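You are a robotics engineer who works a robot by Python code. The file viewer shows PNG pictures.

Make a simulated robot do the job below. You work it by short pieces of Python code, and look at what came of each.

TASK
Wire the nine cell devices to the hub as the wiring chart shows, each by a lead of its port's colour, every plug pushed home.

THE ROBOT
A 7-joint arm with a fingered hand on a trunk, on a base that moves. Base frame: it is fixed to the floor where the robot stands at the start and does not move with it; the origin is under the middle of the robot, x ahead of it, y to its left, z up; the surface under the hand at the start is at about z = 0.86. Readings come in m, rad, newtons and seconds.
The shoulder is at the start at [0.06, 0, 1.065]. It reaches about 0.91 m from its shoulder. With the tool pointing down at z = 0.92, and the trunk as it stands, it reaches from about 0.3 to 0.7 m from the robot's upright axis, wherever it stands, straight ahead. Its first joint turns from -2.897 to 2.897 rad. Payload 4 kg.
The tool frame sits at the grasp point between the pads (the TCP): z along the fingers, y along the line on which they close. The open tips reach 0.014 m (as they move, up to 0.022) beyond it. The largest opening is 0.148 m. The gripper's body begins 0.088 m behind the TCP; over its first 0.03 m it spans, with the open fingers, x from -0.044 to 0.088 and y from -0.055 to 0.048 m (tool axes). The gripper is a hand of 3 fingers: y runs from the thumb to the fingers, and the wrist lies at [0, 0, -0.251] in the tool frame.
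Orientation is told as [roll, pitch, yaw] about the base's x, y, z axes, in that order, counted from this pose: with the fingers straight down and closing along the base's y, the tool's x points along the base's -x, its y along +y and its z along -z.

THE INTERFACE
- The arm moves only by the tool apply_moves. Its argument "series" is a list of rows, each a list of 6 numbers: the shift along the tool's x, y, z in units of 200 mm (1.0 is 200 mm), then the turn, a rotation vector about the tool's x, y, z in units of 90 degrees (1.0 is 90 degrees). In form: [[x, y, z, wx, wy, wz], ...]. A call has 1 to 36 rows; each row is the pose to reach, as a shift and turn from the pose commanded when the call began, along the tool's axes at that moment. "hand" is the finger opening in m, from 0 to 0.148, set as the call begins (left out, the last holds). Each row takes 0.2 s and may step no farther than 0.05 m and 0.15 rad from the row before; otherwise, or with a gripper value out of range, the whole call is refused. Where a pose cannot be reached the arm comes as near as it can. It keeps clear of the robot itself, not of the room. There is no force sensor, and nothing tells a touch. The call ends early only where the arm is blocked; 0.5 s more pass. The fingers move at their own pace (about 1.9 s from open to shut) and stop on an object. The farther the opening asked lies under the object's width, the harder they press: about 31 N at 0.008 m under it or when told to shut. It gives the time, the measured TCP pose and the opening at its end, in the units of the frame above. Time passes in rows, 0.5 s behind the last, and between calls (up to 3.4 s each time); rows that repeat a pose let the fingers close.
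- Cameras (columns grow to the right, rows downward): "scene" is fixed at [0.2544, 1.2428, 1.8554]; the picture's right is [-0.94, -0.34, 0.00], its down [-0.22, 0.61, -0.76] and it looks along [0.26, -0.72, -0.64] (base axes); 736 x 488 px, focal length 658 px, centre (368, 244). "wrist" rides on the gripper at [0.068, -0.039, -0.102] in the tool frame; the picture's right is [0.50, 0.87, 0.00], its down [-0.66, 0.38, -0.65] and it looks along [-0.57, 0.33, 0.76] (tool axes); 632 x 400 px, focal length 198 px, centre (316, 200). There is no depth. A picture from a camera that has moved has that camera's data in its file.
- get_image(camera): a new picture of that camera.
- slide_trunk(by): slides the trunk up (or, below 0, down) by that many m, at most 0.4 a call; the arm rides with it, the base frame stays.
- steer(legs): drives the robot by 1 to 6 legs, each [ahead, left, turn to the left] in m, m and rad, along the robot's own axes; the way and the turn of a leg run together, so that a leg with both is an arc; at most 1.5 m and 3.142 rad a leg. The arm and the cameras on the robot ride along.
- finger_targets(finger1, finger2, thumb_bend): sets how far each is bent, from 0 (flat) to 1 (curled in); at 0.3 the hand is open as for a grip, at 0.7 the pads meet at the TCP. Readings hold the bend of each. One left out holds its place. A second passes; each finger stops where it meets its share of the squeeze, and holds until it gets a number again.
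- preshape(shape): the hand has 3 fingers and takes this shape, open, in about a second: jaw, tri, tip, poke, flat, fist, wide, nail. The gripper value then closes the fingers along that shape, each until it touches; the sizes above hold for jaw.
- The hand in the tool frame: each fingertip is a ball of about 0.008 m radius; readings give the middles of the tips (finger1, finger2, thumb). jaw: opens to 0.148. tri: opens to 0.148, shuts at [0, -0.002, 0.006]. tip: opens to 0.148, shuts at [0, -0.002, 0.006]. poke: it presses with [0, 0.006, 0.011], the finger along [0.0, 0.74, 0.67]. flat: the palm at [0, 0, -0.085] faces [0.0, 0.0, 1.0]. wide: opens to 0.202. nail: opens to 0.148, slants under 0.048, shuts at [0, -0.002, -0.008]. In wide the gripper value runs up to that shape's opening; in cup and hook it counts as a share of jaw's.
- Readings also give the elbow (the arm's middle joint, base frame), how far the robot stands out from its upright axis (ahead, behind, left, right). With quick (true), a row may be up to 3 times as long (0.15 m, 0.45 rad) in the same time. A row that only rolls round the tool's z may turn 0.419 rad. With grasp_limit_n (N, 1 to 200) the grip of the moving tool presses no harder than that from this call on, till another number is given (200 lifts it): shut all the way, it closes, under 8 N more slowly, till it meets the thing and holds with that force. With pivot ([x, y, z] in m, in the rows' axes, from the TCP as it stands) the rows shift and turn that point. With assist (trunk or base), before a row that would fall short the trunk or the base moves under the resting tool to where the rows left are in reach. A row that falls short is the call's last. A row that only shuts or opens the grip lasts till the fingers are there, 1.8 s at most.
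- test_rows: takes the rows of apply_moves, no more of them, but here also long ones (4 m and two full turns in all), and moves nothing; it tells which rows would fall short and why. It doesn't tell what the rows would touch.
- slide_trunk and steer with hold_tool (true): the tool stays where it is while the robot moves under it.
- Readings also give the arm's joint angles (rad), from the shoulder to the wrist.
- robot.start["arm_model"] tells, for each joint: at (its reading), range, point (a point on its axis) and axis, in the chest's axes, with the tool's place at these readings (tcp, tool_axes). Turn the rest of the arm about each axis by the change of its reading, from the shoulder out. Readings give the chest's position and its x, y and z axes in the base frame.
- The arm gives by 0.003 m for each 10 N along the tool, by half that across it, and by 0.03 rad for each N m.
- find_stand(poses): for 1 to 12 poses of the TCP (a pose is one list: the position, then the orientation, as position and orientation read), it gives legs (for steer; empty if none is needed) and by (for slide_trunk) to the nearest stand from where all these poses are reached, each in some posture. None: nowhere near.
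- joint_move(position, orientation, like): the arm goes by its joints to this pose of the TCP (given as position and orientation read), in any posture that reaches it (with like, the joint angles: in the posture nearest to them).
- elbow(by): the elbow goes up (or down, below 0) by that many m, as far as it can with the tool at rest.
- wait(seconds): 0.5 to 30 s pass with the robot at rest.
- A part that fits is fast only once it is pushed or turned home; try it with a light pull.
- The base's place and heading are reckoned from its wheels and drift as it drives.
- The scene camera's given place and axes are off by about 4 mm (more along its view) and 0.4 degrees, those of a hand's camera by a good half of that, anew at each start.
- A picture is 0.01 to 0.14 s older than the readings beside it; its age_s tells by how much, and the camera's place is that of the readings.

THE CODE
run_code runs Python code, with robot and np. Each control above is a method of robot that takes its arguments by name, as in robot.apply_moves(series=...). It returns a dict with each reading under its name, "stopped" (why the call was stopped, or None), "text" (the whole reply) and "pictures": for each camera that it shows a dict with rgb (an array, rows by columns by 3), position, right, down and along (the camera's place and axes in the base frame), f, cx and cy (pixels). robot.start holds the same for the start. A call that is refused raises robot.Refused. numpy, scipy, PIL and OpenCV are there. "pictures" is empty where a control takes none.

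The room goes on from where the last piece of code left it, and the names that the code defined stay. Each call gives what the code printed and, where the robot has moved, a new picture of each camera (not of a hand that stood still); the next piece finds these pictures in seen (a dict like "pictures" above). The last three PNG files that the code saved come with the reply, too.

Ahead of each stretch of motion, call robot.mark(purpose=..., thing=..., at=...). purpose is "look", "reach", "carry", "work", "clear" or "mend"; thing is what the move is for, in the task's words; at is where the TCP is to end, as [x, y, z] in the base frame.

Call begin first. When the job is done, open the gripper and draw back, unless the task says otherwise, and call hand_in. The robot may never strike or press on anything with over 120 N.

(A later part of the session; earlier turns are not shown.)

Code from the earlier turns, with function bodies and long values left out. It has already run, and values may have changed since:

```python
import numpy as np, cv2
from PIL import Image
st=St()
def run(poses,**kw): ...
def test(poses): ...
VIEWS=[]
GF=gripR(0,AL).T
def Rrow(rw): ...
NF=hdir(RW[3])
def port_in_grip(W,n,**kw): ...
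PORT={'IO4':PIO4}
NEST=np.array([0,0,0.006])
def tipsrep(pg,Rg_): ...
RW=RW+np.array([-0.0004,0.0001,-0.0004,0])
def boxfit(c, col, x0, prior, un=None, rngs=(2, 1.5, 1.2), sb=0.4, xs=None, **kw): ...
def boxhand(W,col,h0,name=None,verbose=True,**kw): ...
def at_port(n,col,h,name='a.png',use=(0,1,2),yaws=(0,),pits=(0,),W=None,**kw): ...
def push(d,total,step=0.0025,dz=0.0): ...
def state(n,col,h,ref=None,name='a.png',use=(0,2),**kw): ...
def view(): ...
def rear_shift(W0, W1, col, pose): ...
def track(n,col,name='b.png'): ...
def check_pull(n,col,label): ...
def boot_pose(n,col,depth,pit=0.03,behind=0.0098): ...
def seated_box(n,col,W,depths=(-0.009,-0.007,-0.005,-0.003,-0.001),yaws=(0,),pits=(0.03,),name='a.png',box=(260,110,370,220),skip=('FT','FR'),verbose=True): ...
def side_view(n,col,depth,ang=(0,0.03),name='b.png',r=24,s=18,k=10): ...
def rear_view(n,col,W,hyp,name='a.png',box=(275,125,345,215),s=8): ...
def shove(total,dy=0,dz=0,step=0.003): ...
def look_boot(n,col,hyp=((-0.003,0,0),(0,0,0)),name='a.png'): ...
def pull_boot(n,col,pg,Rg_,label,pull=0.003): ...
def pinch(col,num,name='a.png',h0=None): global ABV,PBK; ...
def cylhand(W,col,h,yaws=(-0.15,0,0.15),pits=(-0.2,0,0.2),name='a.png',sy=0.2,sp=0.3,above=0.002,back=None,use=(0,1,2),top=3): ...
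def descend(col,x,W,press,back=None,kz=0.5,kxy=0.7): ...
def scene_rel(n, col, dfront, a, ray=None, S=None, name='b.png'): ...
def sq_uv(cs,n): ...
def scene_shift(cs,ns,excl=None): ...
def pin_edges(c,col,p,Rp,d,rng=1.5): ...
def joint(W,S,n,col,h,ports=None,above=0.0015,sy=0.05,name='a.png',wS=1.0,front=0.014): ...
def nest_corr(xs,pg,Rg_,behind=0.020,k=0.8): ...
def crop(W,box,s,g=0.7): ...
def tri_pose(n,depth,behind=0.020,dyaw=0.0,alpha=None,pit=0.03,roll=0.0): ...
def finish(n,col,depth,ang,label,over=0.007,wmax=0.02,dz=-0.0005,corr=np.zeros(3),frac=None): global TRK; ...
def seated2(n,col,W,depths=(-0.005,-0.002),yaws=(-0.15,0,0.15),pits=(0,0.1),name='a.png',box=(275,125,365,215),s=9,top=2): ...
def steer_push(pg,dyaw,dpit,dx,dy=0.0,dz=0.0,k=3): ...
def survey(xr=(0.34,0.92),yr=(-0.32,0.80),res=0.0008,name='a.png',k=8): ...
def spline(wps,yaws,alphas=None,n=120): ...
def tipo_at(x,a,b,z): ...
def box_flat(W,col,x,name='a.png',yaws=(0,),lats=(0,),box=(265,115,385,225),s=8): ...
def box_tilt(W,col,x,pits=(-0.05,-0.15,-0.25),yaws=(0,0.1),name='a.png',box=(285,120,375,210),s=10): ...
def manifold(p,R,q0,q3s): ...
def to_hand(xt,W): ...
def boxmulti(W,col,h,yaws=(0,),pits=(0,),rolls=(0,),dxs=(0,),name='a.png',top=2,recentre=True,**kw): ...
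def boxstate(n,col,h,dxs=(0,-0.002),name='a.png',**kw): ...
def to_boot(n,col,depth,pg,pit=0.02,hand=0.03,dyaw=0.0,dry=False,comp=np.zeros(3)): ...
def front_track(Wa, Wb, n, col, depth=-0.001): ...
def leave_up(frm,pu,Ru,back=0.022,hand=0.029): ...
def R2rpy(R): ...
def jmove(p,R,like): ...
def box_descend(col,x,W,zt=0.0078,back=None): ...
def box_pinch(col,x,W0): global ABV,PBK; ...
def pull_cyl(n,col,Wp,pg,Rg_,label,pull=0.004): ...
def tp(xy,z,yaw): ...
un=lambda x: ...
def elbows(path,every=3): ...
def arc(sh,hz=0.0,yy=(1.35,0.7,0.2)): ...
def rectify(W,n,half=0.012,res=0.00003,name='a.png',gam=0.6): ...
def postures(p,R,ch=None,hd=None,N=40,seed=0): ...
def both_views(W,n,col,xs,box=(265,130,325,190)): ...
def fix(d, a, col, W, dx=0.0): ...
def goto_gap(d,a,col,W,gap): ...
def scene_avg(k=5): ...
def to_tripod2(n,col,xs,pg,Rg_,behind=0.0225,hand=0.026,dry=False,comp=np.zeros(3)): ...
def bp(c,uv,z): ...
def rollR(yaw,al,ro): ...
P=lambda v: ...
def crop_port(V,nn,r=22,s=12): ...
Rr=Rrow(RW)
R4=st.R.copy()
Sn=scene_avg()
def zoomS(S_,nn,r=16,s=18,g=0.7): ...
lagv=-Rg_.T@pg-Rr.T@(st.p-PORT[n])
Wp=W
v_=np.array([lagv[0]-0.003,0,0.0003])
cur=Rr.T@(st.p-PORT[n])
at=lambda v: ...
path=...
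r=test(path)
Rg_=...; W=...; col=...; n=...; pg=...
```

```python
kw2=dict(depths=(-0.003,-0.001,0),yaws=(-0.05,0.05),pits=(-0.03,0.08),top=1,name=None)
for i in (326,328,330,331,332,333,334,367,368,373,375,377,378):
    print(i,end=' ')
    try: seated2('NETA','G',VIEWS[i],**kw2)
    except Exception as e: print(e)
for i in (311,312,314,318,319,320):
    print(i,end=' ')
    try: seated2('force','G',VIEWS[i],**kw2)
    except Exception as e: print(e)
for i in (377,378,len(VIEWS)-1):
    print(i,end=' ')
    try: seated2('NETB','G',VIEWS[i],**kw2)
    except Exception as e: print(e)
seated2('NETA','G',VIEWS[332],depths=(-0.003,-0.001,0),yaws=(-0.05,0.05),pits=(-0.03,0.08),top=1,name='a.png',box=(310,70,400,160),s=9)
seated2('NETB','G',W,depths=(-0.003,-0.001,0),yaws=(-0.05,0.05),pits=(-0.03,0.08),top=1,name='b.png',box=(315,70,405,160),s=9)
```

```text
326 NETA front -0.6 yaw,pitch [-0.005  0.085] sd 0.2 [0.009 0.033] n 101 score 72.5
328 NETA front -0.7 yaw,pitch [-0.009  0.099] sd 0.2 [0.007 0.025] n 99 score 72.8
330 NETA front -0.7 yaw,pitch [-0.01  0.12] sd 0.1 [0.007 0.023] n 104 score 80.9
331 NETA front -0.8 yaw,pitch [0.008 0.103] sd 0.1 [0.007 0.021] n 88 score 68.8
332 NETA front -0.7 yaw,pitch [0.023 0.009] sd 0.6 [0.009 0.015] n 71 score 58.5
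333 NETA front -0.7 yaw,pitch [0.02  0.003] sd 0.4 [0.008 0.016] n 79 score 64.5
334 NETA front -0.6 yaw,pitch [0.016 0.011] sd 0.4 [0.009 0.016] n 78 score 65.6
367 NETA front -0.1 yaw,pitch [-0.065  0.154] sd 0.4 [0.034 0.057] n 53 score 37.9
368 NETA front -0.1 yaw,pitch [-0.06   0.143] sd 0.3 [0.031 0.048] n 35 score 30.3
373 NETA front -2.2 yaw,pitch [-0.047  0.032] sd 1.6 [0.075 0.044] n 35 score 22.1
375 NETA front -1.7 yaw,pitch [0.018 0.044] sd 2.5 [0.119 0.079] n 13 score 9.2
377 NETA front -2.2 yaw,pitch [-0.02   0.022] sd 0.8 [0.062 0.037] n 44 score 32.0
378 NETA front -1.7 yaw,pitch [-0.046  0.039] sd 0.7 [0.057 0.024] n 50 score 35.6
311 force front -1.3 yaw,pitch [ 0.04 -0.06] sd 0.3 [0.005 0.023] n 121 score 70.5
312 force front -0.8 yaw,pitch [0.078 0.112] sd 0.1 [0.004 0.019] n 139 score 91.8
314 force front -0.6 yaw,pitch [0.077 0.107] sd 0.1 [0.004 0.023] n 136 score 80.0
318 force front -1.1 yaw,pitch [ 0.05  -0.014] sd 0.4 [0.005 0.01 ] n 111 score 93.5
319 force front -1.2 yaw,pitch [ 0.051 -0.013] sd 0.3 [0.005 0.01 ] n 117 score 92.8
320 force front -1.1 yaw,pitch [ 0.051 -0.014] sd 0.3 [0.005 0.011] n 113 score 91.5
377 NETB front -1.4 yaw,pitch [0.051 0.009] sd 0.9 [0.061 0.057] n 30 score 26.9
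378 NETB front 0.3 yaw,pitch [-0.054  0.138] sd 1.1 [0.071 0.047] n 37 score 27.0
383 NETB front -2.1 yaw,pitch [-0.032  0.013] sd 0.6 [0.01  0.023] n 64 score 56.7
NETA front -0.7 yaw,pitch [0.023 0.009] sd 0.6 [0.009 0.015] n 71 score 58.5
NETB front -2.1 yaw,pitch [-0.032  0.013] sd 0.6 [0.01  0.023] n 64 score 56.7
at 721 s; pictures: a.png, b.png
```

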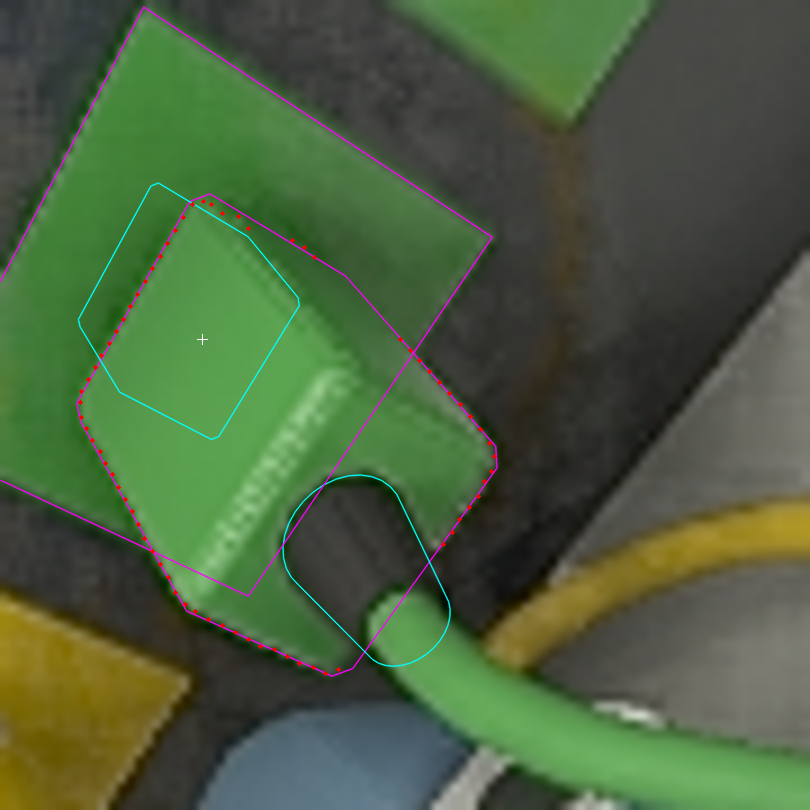

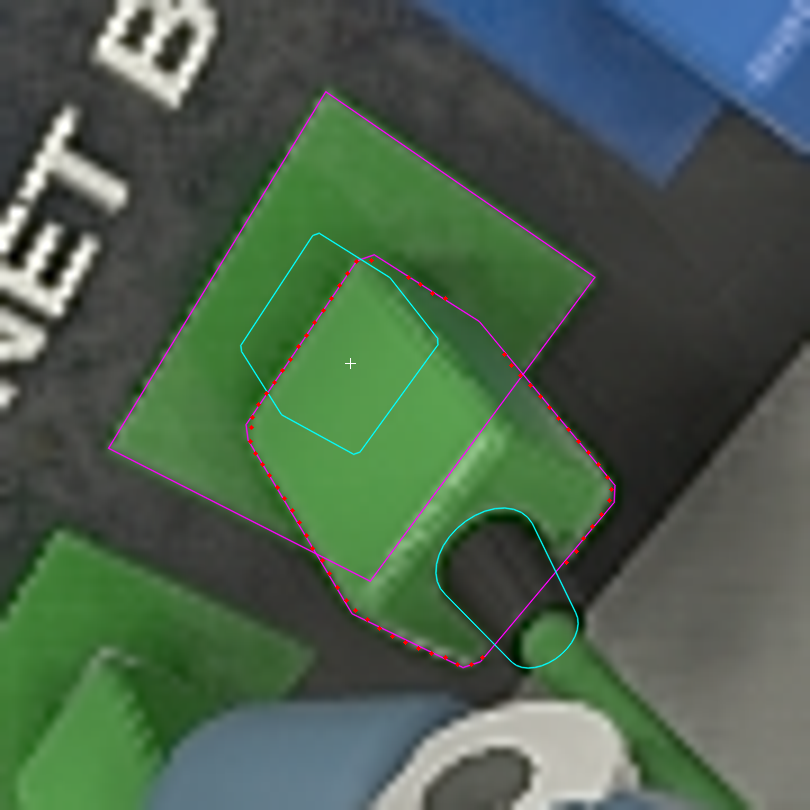

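```python
for i,nn in ((104,'NETA'),(105,'NETA'),(106,'NETA'),(187,'force'),(188,'force'),(189,'force'),(374,'NETB'),(375,'NETB'),(376,'NETB')):
    V=VIEWS[i]
    try:
        pg_,Rg2,_,_=port_in_grip(V,nn,verbose=False); t=(np.array(V['read']['fingertips'])@GF-pg_)@Rg2; pm=np.array(V['read']['position'])
        print(i,nn,front_track(V,V,nn,'G')[0],'hand',(-Rg2.T@pg_*1e3).round(1),'tips centre',(t.mean(0)*1e3).round(1),'read-cmd',((pm-V['cmd'][0])*1e3).round(1))
    except Exception as e: print(i,e)
for i,nn in ((332,'NETA'),(333,'NETA'),(330,'NETA'),(373,'NETA'),(377,'NETA'),(378,'NETA'),(383,'NETA'),(377,'NETB'),(378,'NETB'),(383,'NETB'),(318,'force'),(312,'force')):
    print(i,nn,front_track(VIEWS[i],VIEWS[i],nn,'G')[0])
Image.fromarray(np.hstack([crop_port(VIEWS[105],'NETA',22,9),crop_port(VIEWS[188],'force',22,9),crop_port(VIEWS[375],'NETB',22,9),crop_port(VIEWS[376],'NETB',22,9)])).save('a.png')
```

```text
104 NETA -3.36 hand [-48.6   0.5   0.8] tips centre [-42.7   1.5   0. ] read-cmd [1.  0.4 0.8]
105 NETA -0.29 hand [-41.9  -1.3   1.9] tips centre [-36.2  -0.6   0.8] read-cmd [-5.7  0.1  2.6]
106 NETA -0.24 hand [-42.6  -1.5   1.8] tips centre [-36.8  -1.1   1.8] read-cmd [ 3.  -1.   0.6]
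187 force -3.18 hand [-46.7   1.4   1.2] tips centre [-41.5  -0.4  -0.5] read-cmd [0.9 1.2 0.2]
188 force -0.72 hand [-40.6   2.2   3.7] tips centre [-35.7   0.9   1.5] read-cmd [-7.1  3.   1.8]
189 force -0.8 hand [-41.7   0.7   4.2] tips centre [-37.1  -1.    3.5] read-cmd [ 4.  -1.1  0.7]
374 NETB -3.42 hand [-50.2  -1.2  -0.8] tips centre [-43.4  -1.6  -2.2] read-cmd [-0.9 -0.1  0.5]
375 NETB -1.13 hand [-42.7  -0.7   2.7] tips centre [-37.6  -1.3   0.9] read-cmd [-9.2 -0.7  1.6]
376 NETB -1.51 hand [-45.7   0.1   2. ] tips centre [-40.1  -0.5  -0.2] read-cmd [-0.3 -0.9  0.5]
332 NETA -1.36
333 NETA -1.53
330 NETA -1.79
373 NETA -1.77
377 NETA -3.12
378 NETA -3.39
383 NETA -2.72
377 NETB -1.82
378 NETB -1.56
383 NETB -2.72
318 force -1.4
312 force -1.68
at 721 s; pictures: a.png
```

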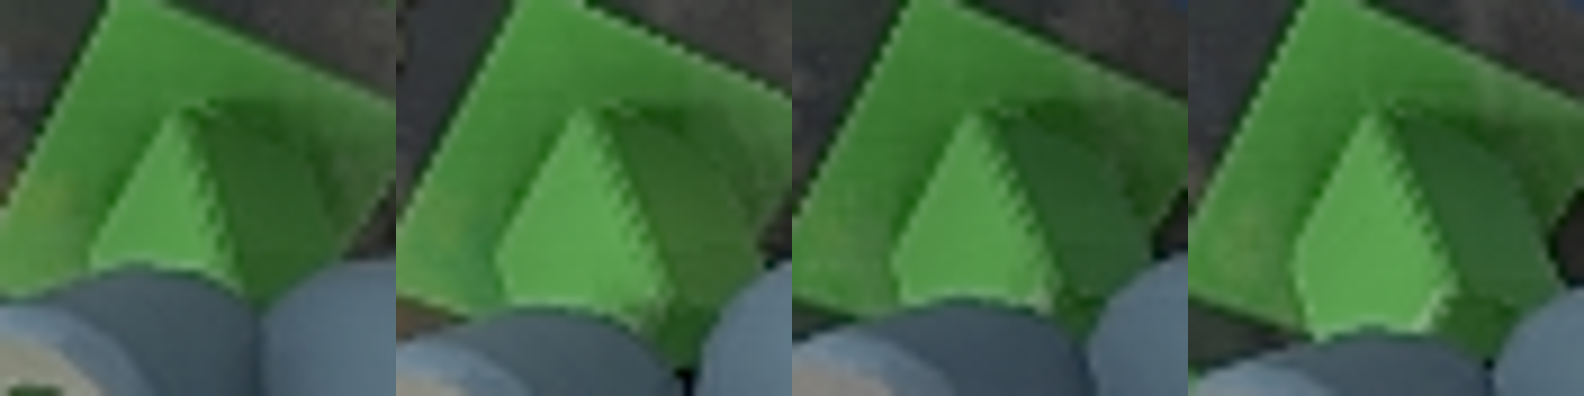

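```python
hand_=-Rg_.T@pg; lagv=hand_-Rr.T@(st.p-PORT[n]); print(hand_*1e3,lagv*1e3)
at=lambda v:(PORT[n]+Rr@(np.array(v)-0.7*lagv*[1,1,0]),R4)
path=[at([-0.053,0.0026,0.013]),at([-0.051,0.0026,0.003]),at([-0.048,0.0026,-0.001]),at([-0.0455,0.0026,-0.0018])]
r=test(path+[at([-0.033,0,0])])
if 'every row is in reach' in r['text']:
    robot.mark(purpose='mend',thing='boot of the green plug in hub port NET A',at=path[-1][0].tolist())
    run(path)
    W=view(); xs,pg,Rg_=seated2(n,col,W,depths=(-0.003,-0.001),yaws=(-0.1,-0.05,0.0),pits=(0,0.1),top=2,box=(250,80,400,230),s=6); tipsrep(pg,Rg_)
    print('nest',(Rg_.T@(GF.T@NEST-pg)*1e3).round(1),'lag',((-Rg_.T@pg-Rrow(RW).T@(st.p-PORT[n]))*1e3).round(1),front_track(W,W,n,col,depth=-0.002))
    seated2('NETB','G',W,**kw2); seated2('USB','B',W,**kw2)
```

```text
[-51.78805088   2.0780354   25.03599427] [ 2.21194912 -0.9219646   2.03599427]
every row is in reach
fingertips at the last pose, as now bent (base frame): [[0.813, 0.258, 0.89], [0.814, 0.294, 0.89], [0.822, 0.275, 0.92]]
t 722.6 rows 4 err mm [-0.1  0.   0.7] rad [-0.004 -0.002  0.003] q [1.326, 1.393, 1.108, 1.689, -0.419, -0.365, 2.243] 
NETA front -1.8 yaw,pitch [-0.061  0.046] sd 0.7 [0.022 0.02 ] n 62 score 44.0
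NETA front -1.9 yaw,pitch [-0.06   0.043] sd 0.7 [0.022 0.02 ] n 61 score 43.8
tips vs port [[-43.7, -14.9, -10.5], [-44.4, 21.1, -11.5], [-35.6, 2.9, 18.0]] [0.64, 0.63, 0.63] 0.0251
nest [-41.4   3.1  -2. ] lag [-0.1 -0.1  1.4] [-3.12, -3.12]
NETB front -2.1 yaw,pitch [-0.025  0.029] sd 0.6 [0.009 0.015] n 73 score 62.7
USB front -0.3 yaw,pitch [0.008 0.054] sd 0.5 [0.006 0.011] n 95 score 75.6
at 723 s; pictures: scene, wrist, a.png
```

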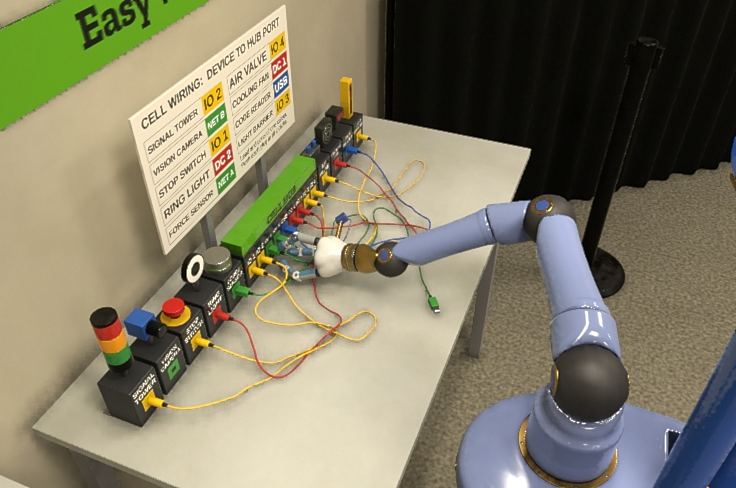

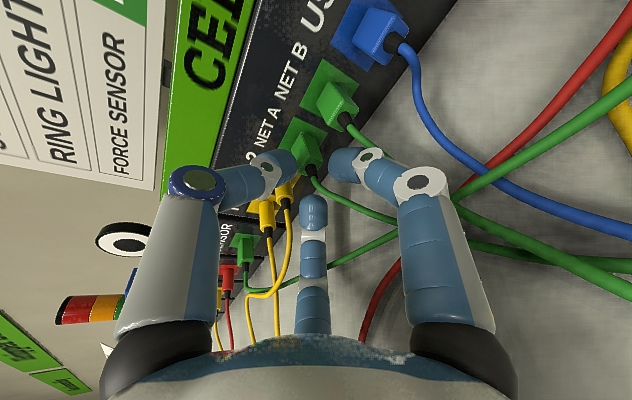

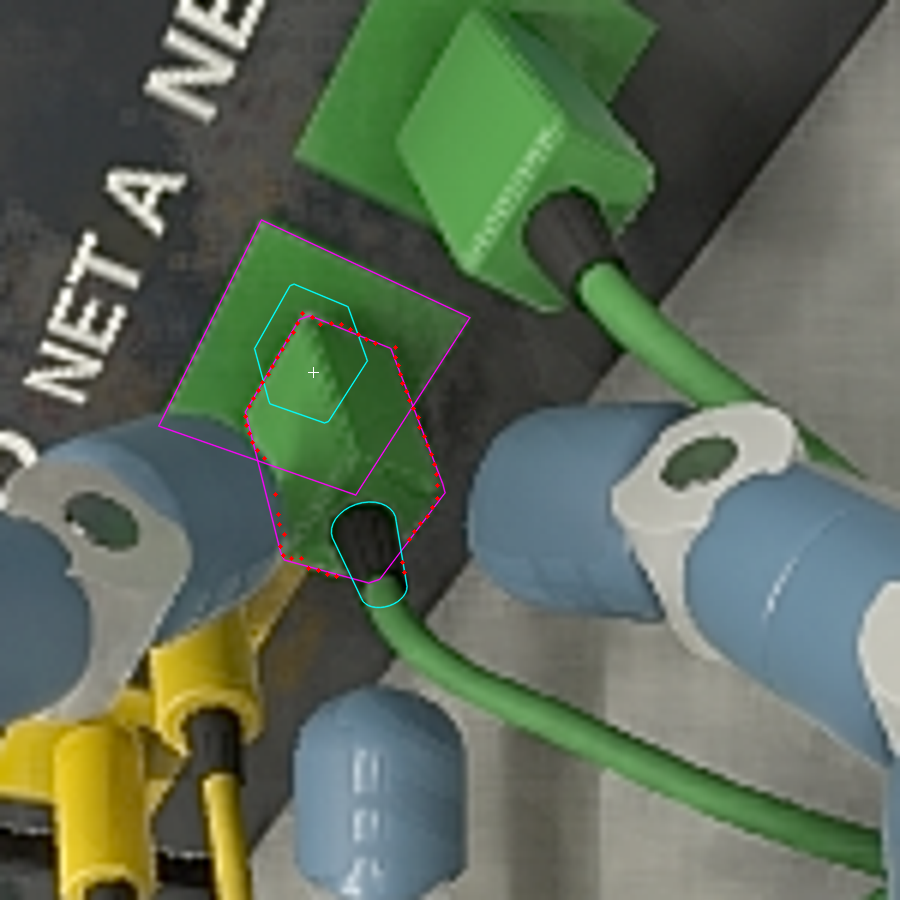

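```python
robot.mark(purpose='work',thing='push the green plug home again in hub port NET A',at=(st.p+0.013*NF).tolist())
run([(st.p+Rr@np.array([0.003,-0.0006,0.0]),st.R)]*3,hand=0.0)
W,pg,Rg_=look_boot(n,col,hyp=((-0.002,-0.06,0.045),(-0.002,0.0,0.03)),name='b.png')
t=(np.array(st.last['fingertips'])@GF-pg)@Rg_; cen=t.mean(0); print('centre',(cen*1e3).round(1),front_track(W,W,n,col,depth=-0.003))
if abs(cen[1]-0.0025)<0.0025 and abs(cen[2]+0.002)<0.003:
    dy=float(np.clip(-cen[1]*0.9,-0.0035,0)); dz=float(np.clip(-cen[2]*0.6,0,0.002)); tot=-0.036-cen[0]+0.0078
    run([(st.p+Rr@np.array(v),st.R) for v in ([0.2*tot,0.6*dy,0.6*dz],[0.45*tot,dy,dz],[0.73*tot,dy,dz],[tot,dy,dz])])
    W,pg,Rg_=look_boot(n,col); print('front',front_track(W,W,n,col))
    seated2('NETB','G',W,**kw2)
```

```text
t 723.7 rows 3 err mm [-0.2  0.4  0.5] rad [-0.002 -0.004  0.003] q [1.321, 1.395, 1.112, 1.679, -0.417, -0.358, 2.243] 
tips vs port [[-38.8, -6.4, -6.2], [-38.4, 10.3, -5.9], [-35.6, 2.8, 7.4]] [0.68, 0.68, 0.7] 0.0003
hand [-44.4   2.6   0.5] lag [-0.3 -0.   2.3]
centre [-37.6   2.2  -1.6] [-3.1, -3.1]
t 724.9 rows 4 err mm [-7.8 -0.2  1.6] rad [-0.    -0.008  0.001] q [1.316, 1.41, 1.122, 1.656, -0.429, -0.344, 2.241] 
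tips vs port [[-37.3, -7.6, -2.7], [-37.4, 7.2, -4.6], [-35.3, -0.2, 7.0]] [0.7, 0.7, 0.7] 0.0009
hand [-41.8   0.2   1.8] lag [-7.1 -0.4  2.6]
front [-1.08, -1.08]
NETB front -1.9 yaw,pitch [-0.02   0.028] sd 0.6 [0.009 0.015] n 74 score 66.4
at 725 s; pictures: scene, wrist, b.png, a.png
```

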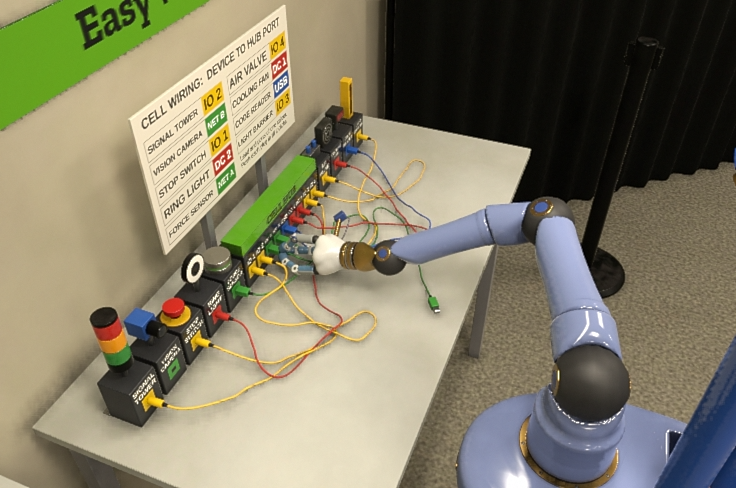

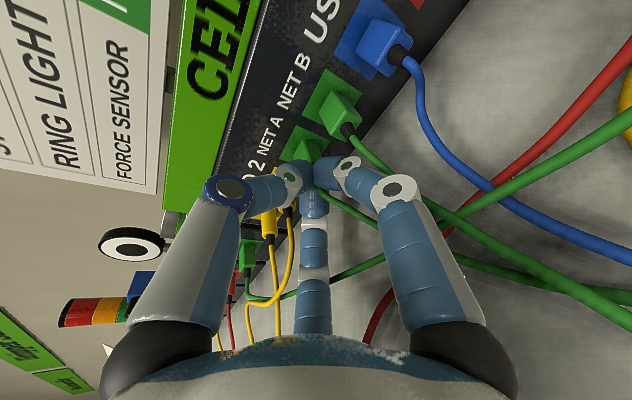

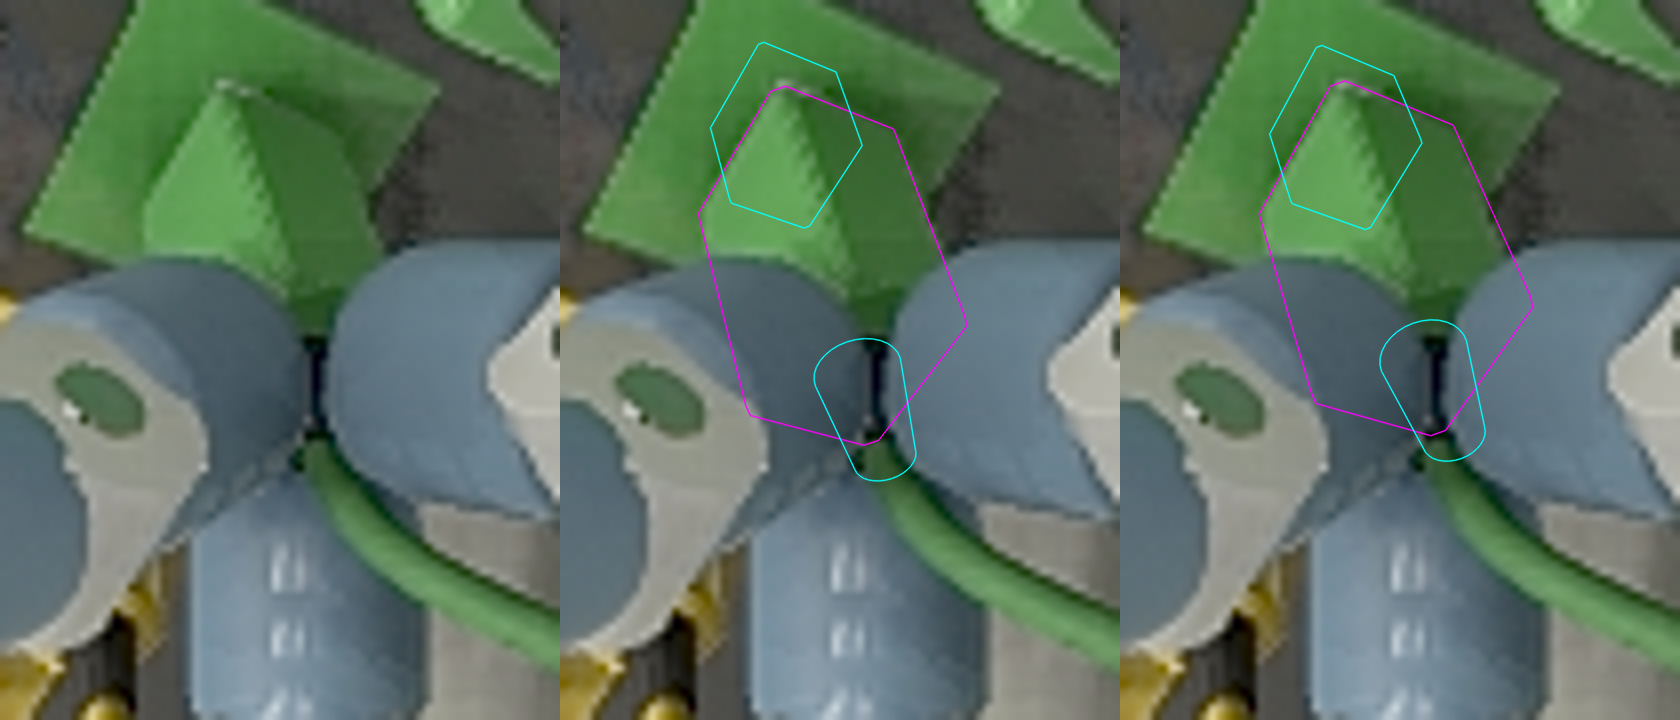

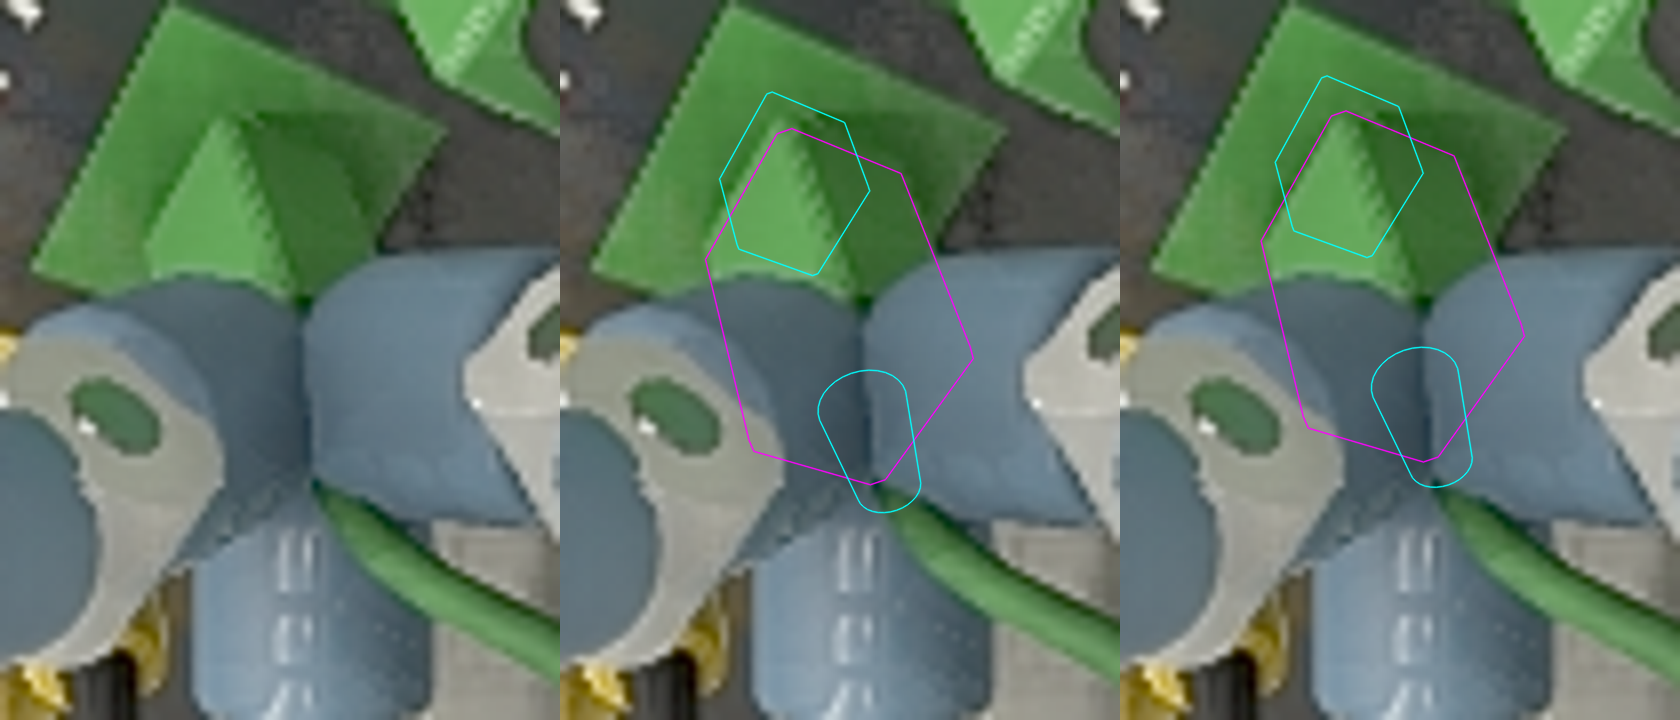

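```python
Wp=W
run([(st.p+Rr@np.array([0.0018,0,0.0]),st.R),(st.p+Rr@np.array([0.0036,0,0.0]),st.R)])
W,pg,Rg_=look_boot(n,col); print('front',front_track(Wp,W,n,col))
```

```text
t 725.5 rows 2 err mm [-11.1  -0.    1.9] rad [-0.    -0.007  0.003] q [1.314, 1.412, 1.122, 1.651, -0.426, -0.34, 2.241] 
tips vs port [[-37.1, -7.5, -2.3], [-37.3, 7.3, -4.2], [-35.1, -0.1, 7.4]] [0.7, 0.7, 0.7] 0.0009
hand [-41.6   0.2   2.1] lag [-10.5  -0.4   3. ]
front [-1.08, -0.99]
at 726 s; pictures: scene, wrist, a.png
```

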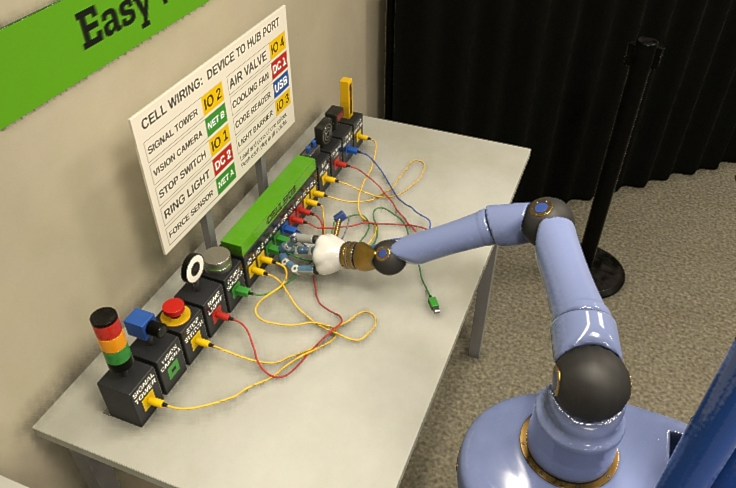

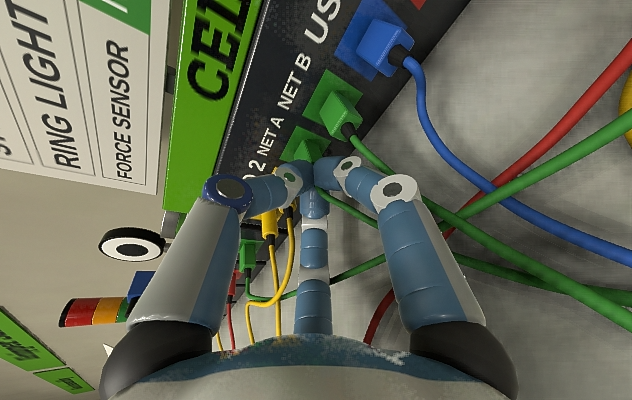

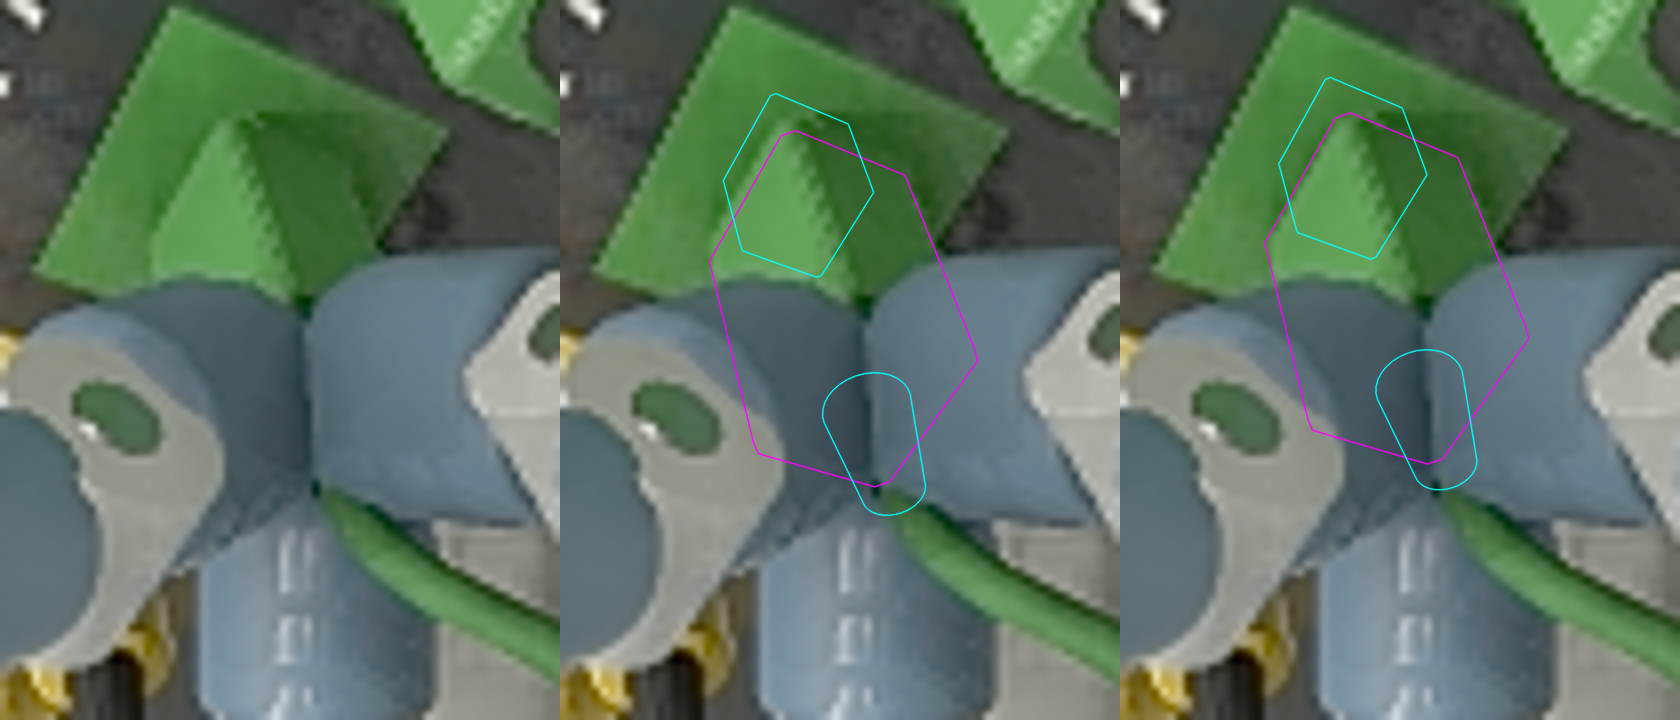

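```python
lagv=-Rg_.T@pg-Rr.T@(st.p-PORT[n]); Wp=W
robot.mark(purpose='work',thing='light pull on the green plug in hub port NET A',at=(st.p-0.0135*NF).tolist())
v_=np.array([lagv[0]-0.0032,0,0.0008])
run([(st.p+Rr@(v_*t),st.R) for t in(0.55,1)])
W,pg,Rg_=look_boot(n,col); print('front',front_track(Wp,W,n,col)); seated2('NETB','G',W,**kw2)
```

```text
t 726.2 rows 2 err mm [ 1.8 -0.3  0.7] rad [-0.003 -0.007  0.002] q [1.325, 1.405, 1.122, 1.67, -0.422, -0.351, 2.236] 
tips vs port [[-37.9, -7.4, -2.8], [-37.7, 6.6, -4.3], [-35.9, -0.0, 6.9]] [0.7, 0.7, 0.7] 0.0007
hand [-42.3   0.4   1.7] lag [ 2.4 -0.2  1.7]
front [-0.99, -1.01]
NETB front -2.0 yaw,pitch [-0.02   0.023] sd 0.6 [0.009 0.016] n 75 score 66.3
at 726 s; pictures: scene, wrist, a.png
```

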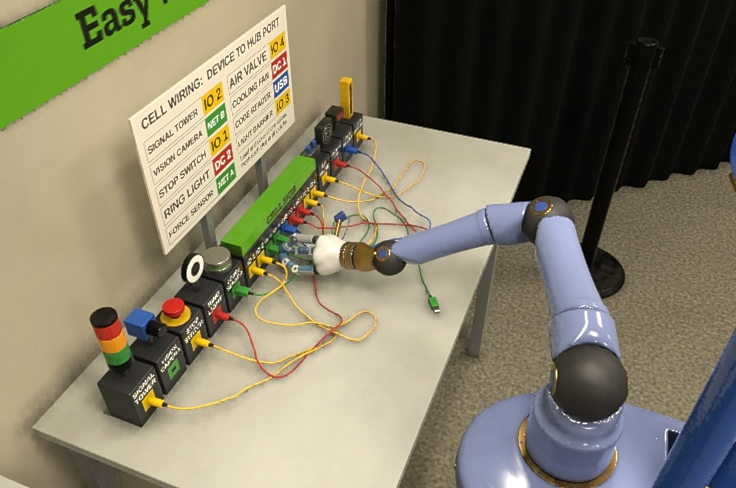

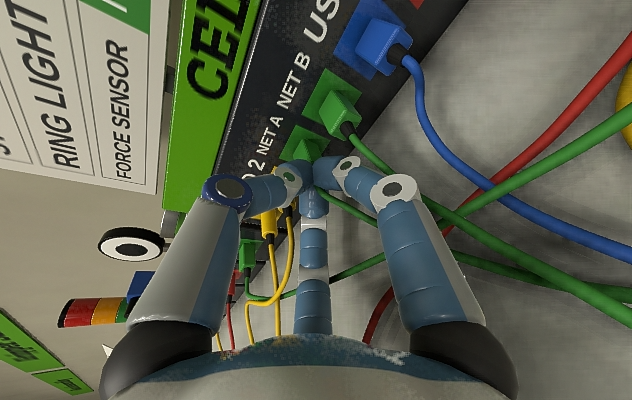

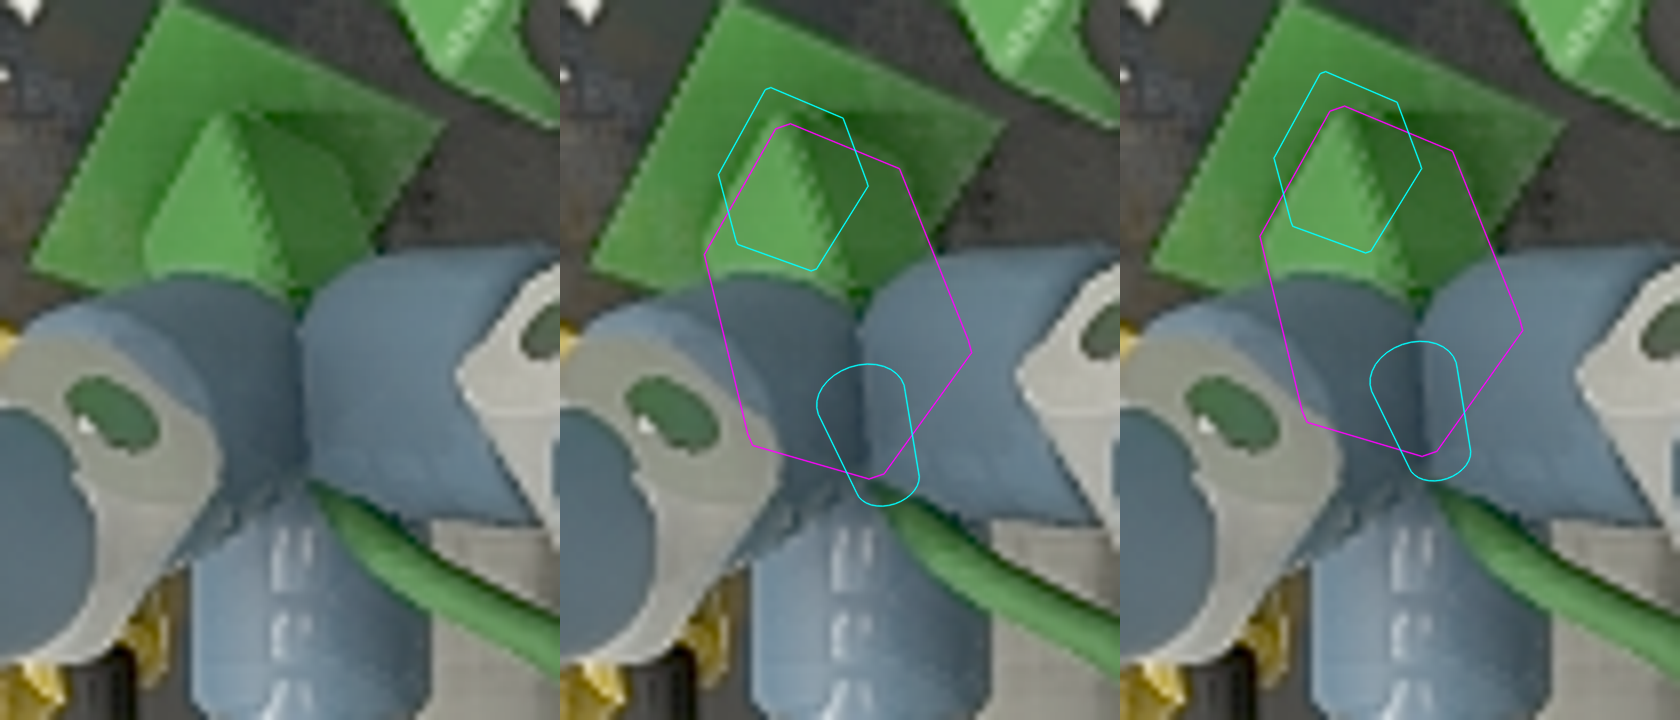

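```python
cur=Rr.T@(st.p-PORT[n]); print((cur*1e3).round(1))
at=lambda v:(PORT['NETA']+Rr@np.array(v),R4)
path=[at(cur+[-0.0003,0,0]),at(cur+[-0.002,0,0.0005]),at([-0.051,0.0005,0.009]),at([-0.054,-0.003,0.023]),at([-0.055,-0.019,0.030]),at([-0.054,-0.034,0.026]),at([-0.052,-0.0366,0.014]),at([-0.049,-0.0366,0.003]),at([-0.0455,-0.0366,-0.0006]),at([-0.0432,-0.0366,-0.0014])]
r=test(path+[at([-0.032,-0.038,0])])
if 'every row is in reach' in r['text']:
    robot.mark(purpose='mend',thing='boot of the green plug in hub port NET B, 1 mm proud',at=path[-1][0].tolist())
    run(path,hand=0.021)
    n='NETB'
    W=view(); xs,pg,Rg_=seated2(n,col,W,depths=(-0.003,-0.001),yaws=(-0.05,0.0,0.05),pits=(0,0.1),top=2,box=(250,90,400,240),s=6); tipsrep(pg,Rg_)
    print('nest',(Rg_.T@(GF.T@NEST-pg)*1e3).round(1),'lag',((-Rg_.T@pg-Rrow(RW).T@(st.p-PORT[n]))*1e3).round(1),front_track(W,W,n,col,depth=-0.002))
    seated2('NETA','G',W,**kw2); seated2('USB','B',W,**kw2)
```

```text
[-44.8   0.6  -0.1]
every row is in reach
fingertips at the last pose, as now bent (base frame): [[0.815, 0.229, 0.897], [0.817, 0.244, 0.896], [0.818, 0.237, 0.907]]
t 729.3 rows 10 err mm [-1.9 -1.7 -1.2] rad [ 0.001 -0.     0.002] q [1.37, 1.473, 1.182, 1.574, -0.471, -0.222, 2.208] 
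NETB front -1.7 yaw,pitch [0.049 0.036] sd 0.7 [0.018 0.02 ] n 48 score 43.0
NETB front -1.7 yaw,pitch [0.049 0.036] sd 0.7 [0.018 0.02 ] n 48 score 42.9
tips vs port [[-40.7, -15.5, -11.4], [-40.7, 17.5, -9.1], [-33.3, 0.9, 16.3]] [0.64, 0.65, 0.64] 0.0209
nest [-38.2   1.2  -2.6] lag [-0.8 -0.2  0.3] [-2.67, -2.67]
NETA front 1.1 yaw,pitch [-0.066  0.121] sd 1.1 [0.07  0.046] n 32 score 23.1
USB front -0.8 yaw,pitch [-0.005  0.043] sd 0.6 [0.01  0.015] n 59 score 53.2
at 729 s; pictures: scene, wrist, a.png
```

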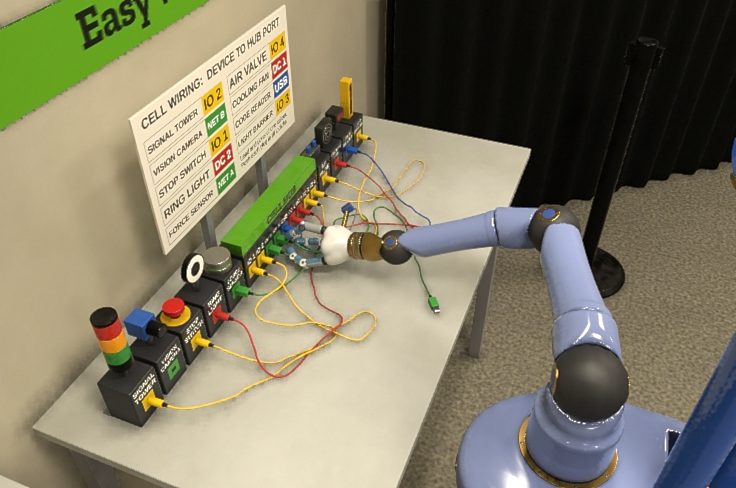

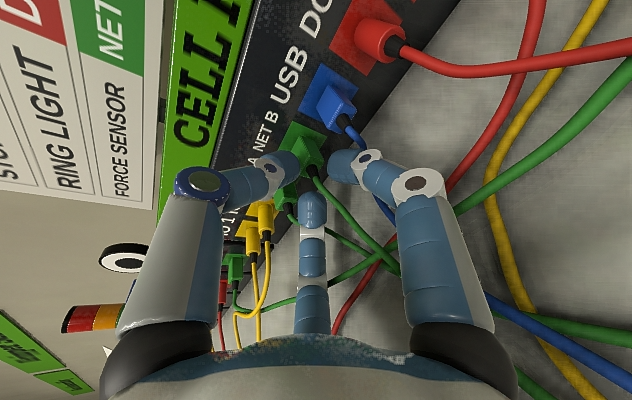

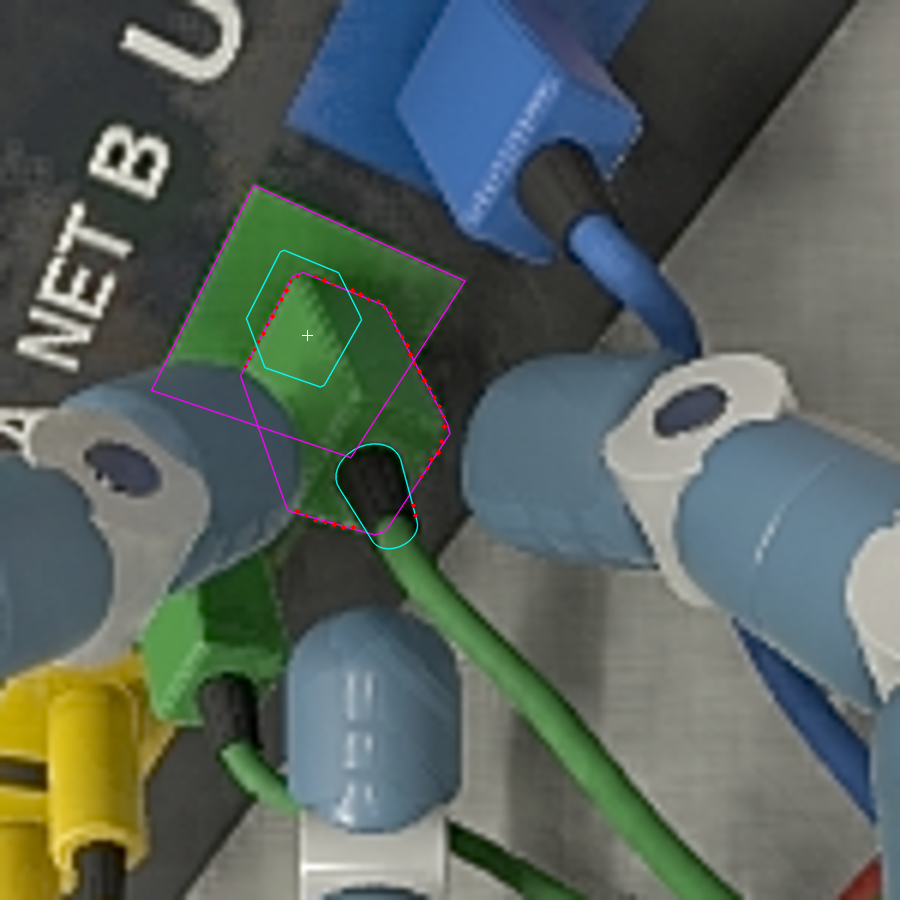

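```python
robot.mark(purpose='work',thing='push the green plug home again in hub port NET B',at=(st.p+0.012*NF).tolist())
run([(st.p+Rr@np.array([0.0,-0.0022,0.0005]),st.R)]*3,hand=0.0)
W,pg,Rg_=look_boot(n,col,hyp=((-0.002,0.05,0.035),(-0.002,0.0,0.03)),name='b.png')
t=(np.array(st.last['fingertips'])@GF-pg)@Rg_; cen=t.mean(0); print('centre',(cen*1e3).round(1),front_track(W,W,n,col,depth=-0.003))
if abs(cen[1]+0.001)<0.0025 and abs(cen[2]+0.0015)<0.003:
    lagv=-Rg_.T@pg-Rr.T@(st.p-PORT[n])
    dy=float(np.clip(-cen[1]*0.9,-0.001,0.003)); dz=float(np.clip(-cen[2]*0.5,0,0.0015)); tot=-0.0365-cen[0]+0.0092+lagv[0]
    run([(st.p+Rr@np.array(v),st.R) for v in ([0.2*tot,0.6*dy,0.6*dz],[0.45*tot,dy,dz],[0.73*tot,dy,dz],[tot,dy,dz])])
    W,pg,Rg_=look_boot(n,col); print('front',front_track(W,W,n,col))
    seated2('USB','B',W,**kw2)
```

```text
t 730.4 rows 3 err mm [-1.  -1.7 -0.4] rad [-0.001 -0.002  0.002] q [1.372, 1.475, 1.183, 1.569, -0.473, -0.216, 2.206] 
tips vs port [[-38.9, -10.4, -6.1], [-38.6, 7.0, -6.1], [-35.7, -0.8, 7.2]] [0.68, 0.69, 0.69] 0.0004
hand [-43.9  -1.    0.2] lag [-0.7 -0.2  1.1]
centre [-37.7  -1.4  -1.7] [-2.7, -2.7]
t 731.4 rows 4 err mm [-8.5  0.3  1.8] rad [-0.    -0.004  0.003] q [1.36, 1.475, 1.185, 1.559, -0.466, -0.215, 2.204] 
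tips vs port [[-37.1, -7.7, -4.4], [-37.8, 7.5, -4.0], [-35.9, 0.2, 8.0]] [0.7, 0.7, 0.71] 0.0
hand [-42.    0.3   2.2] lag [-8.5 -0.2  2.3]
front [-0.91, -0.91]
USB front -0.8 yaw,pitch [0.002 0.038] sd 0.6 [0.01  0.016] n 66 score 57.3
at 731 s; pictures: scene, wrist, b.png, a.png
```

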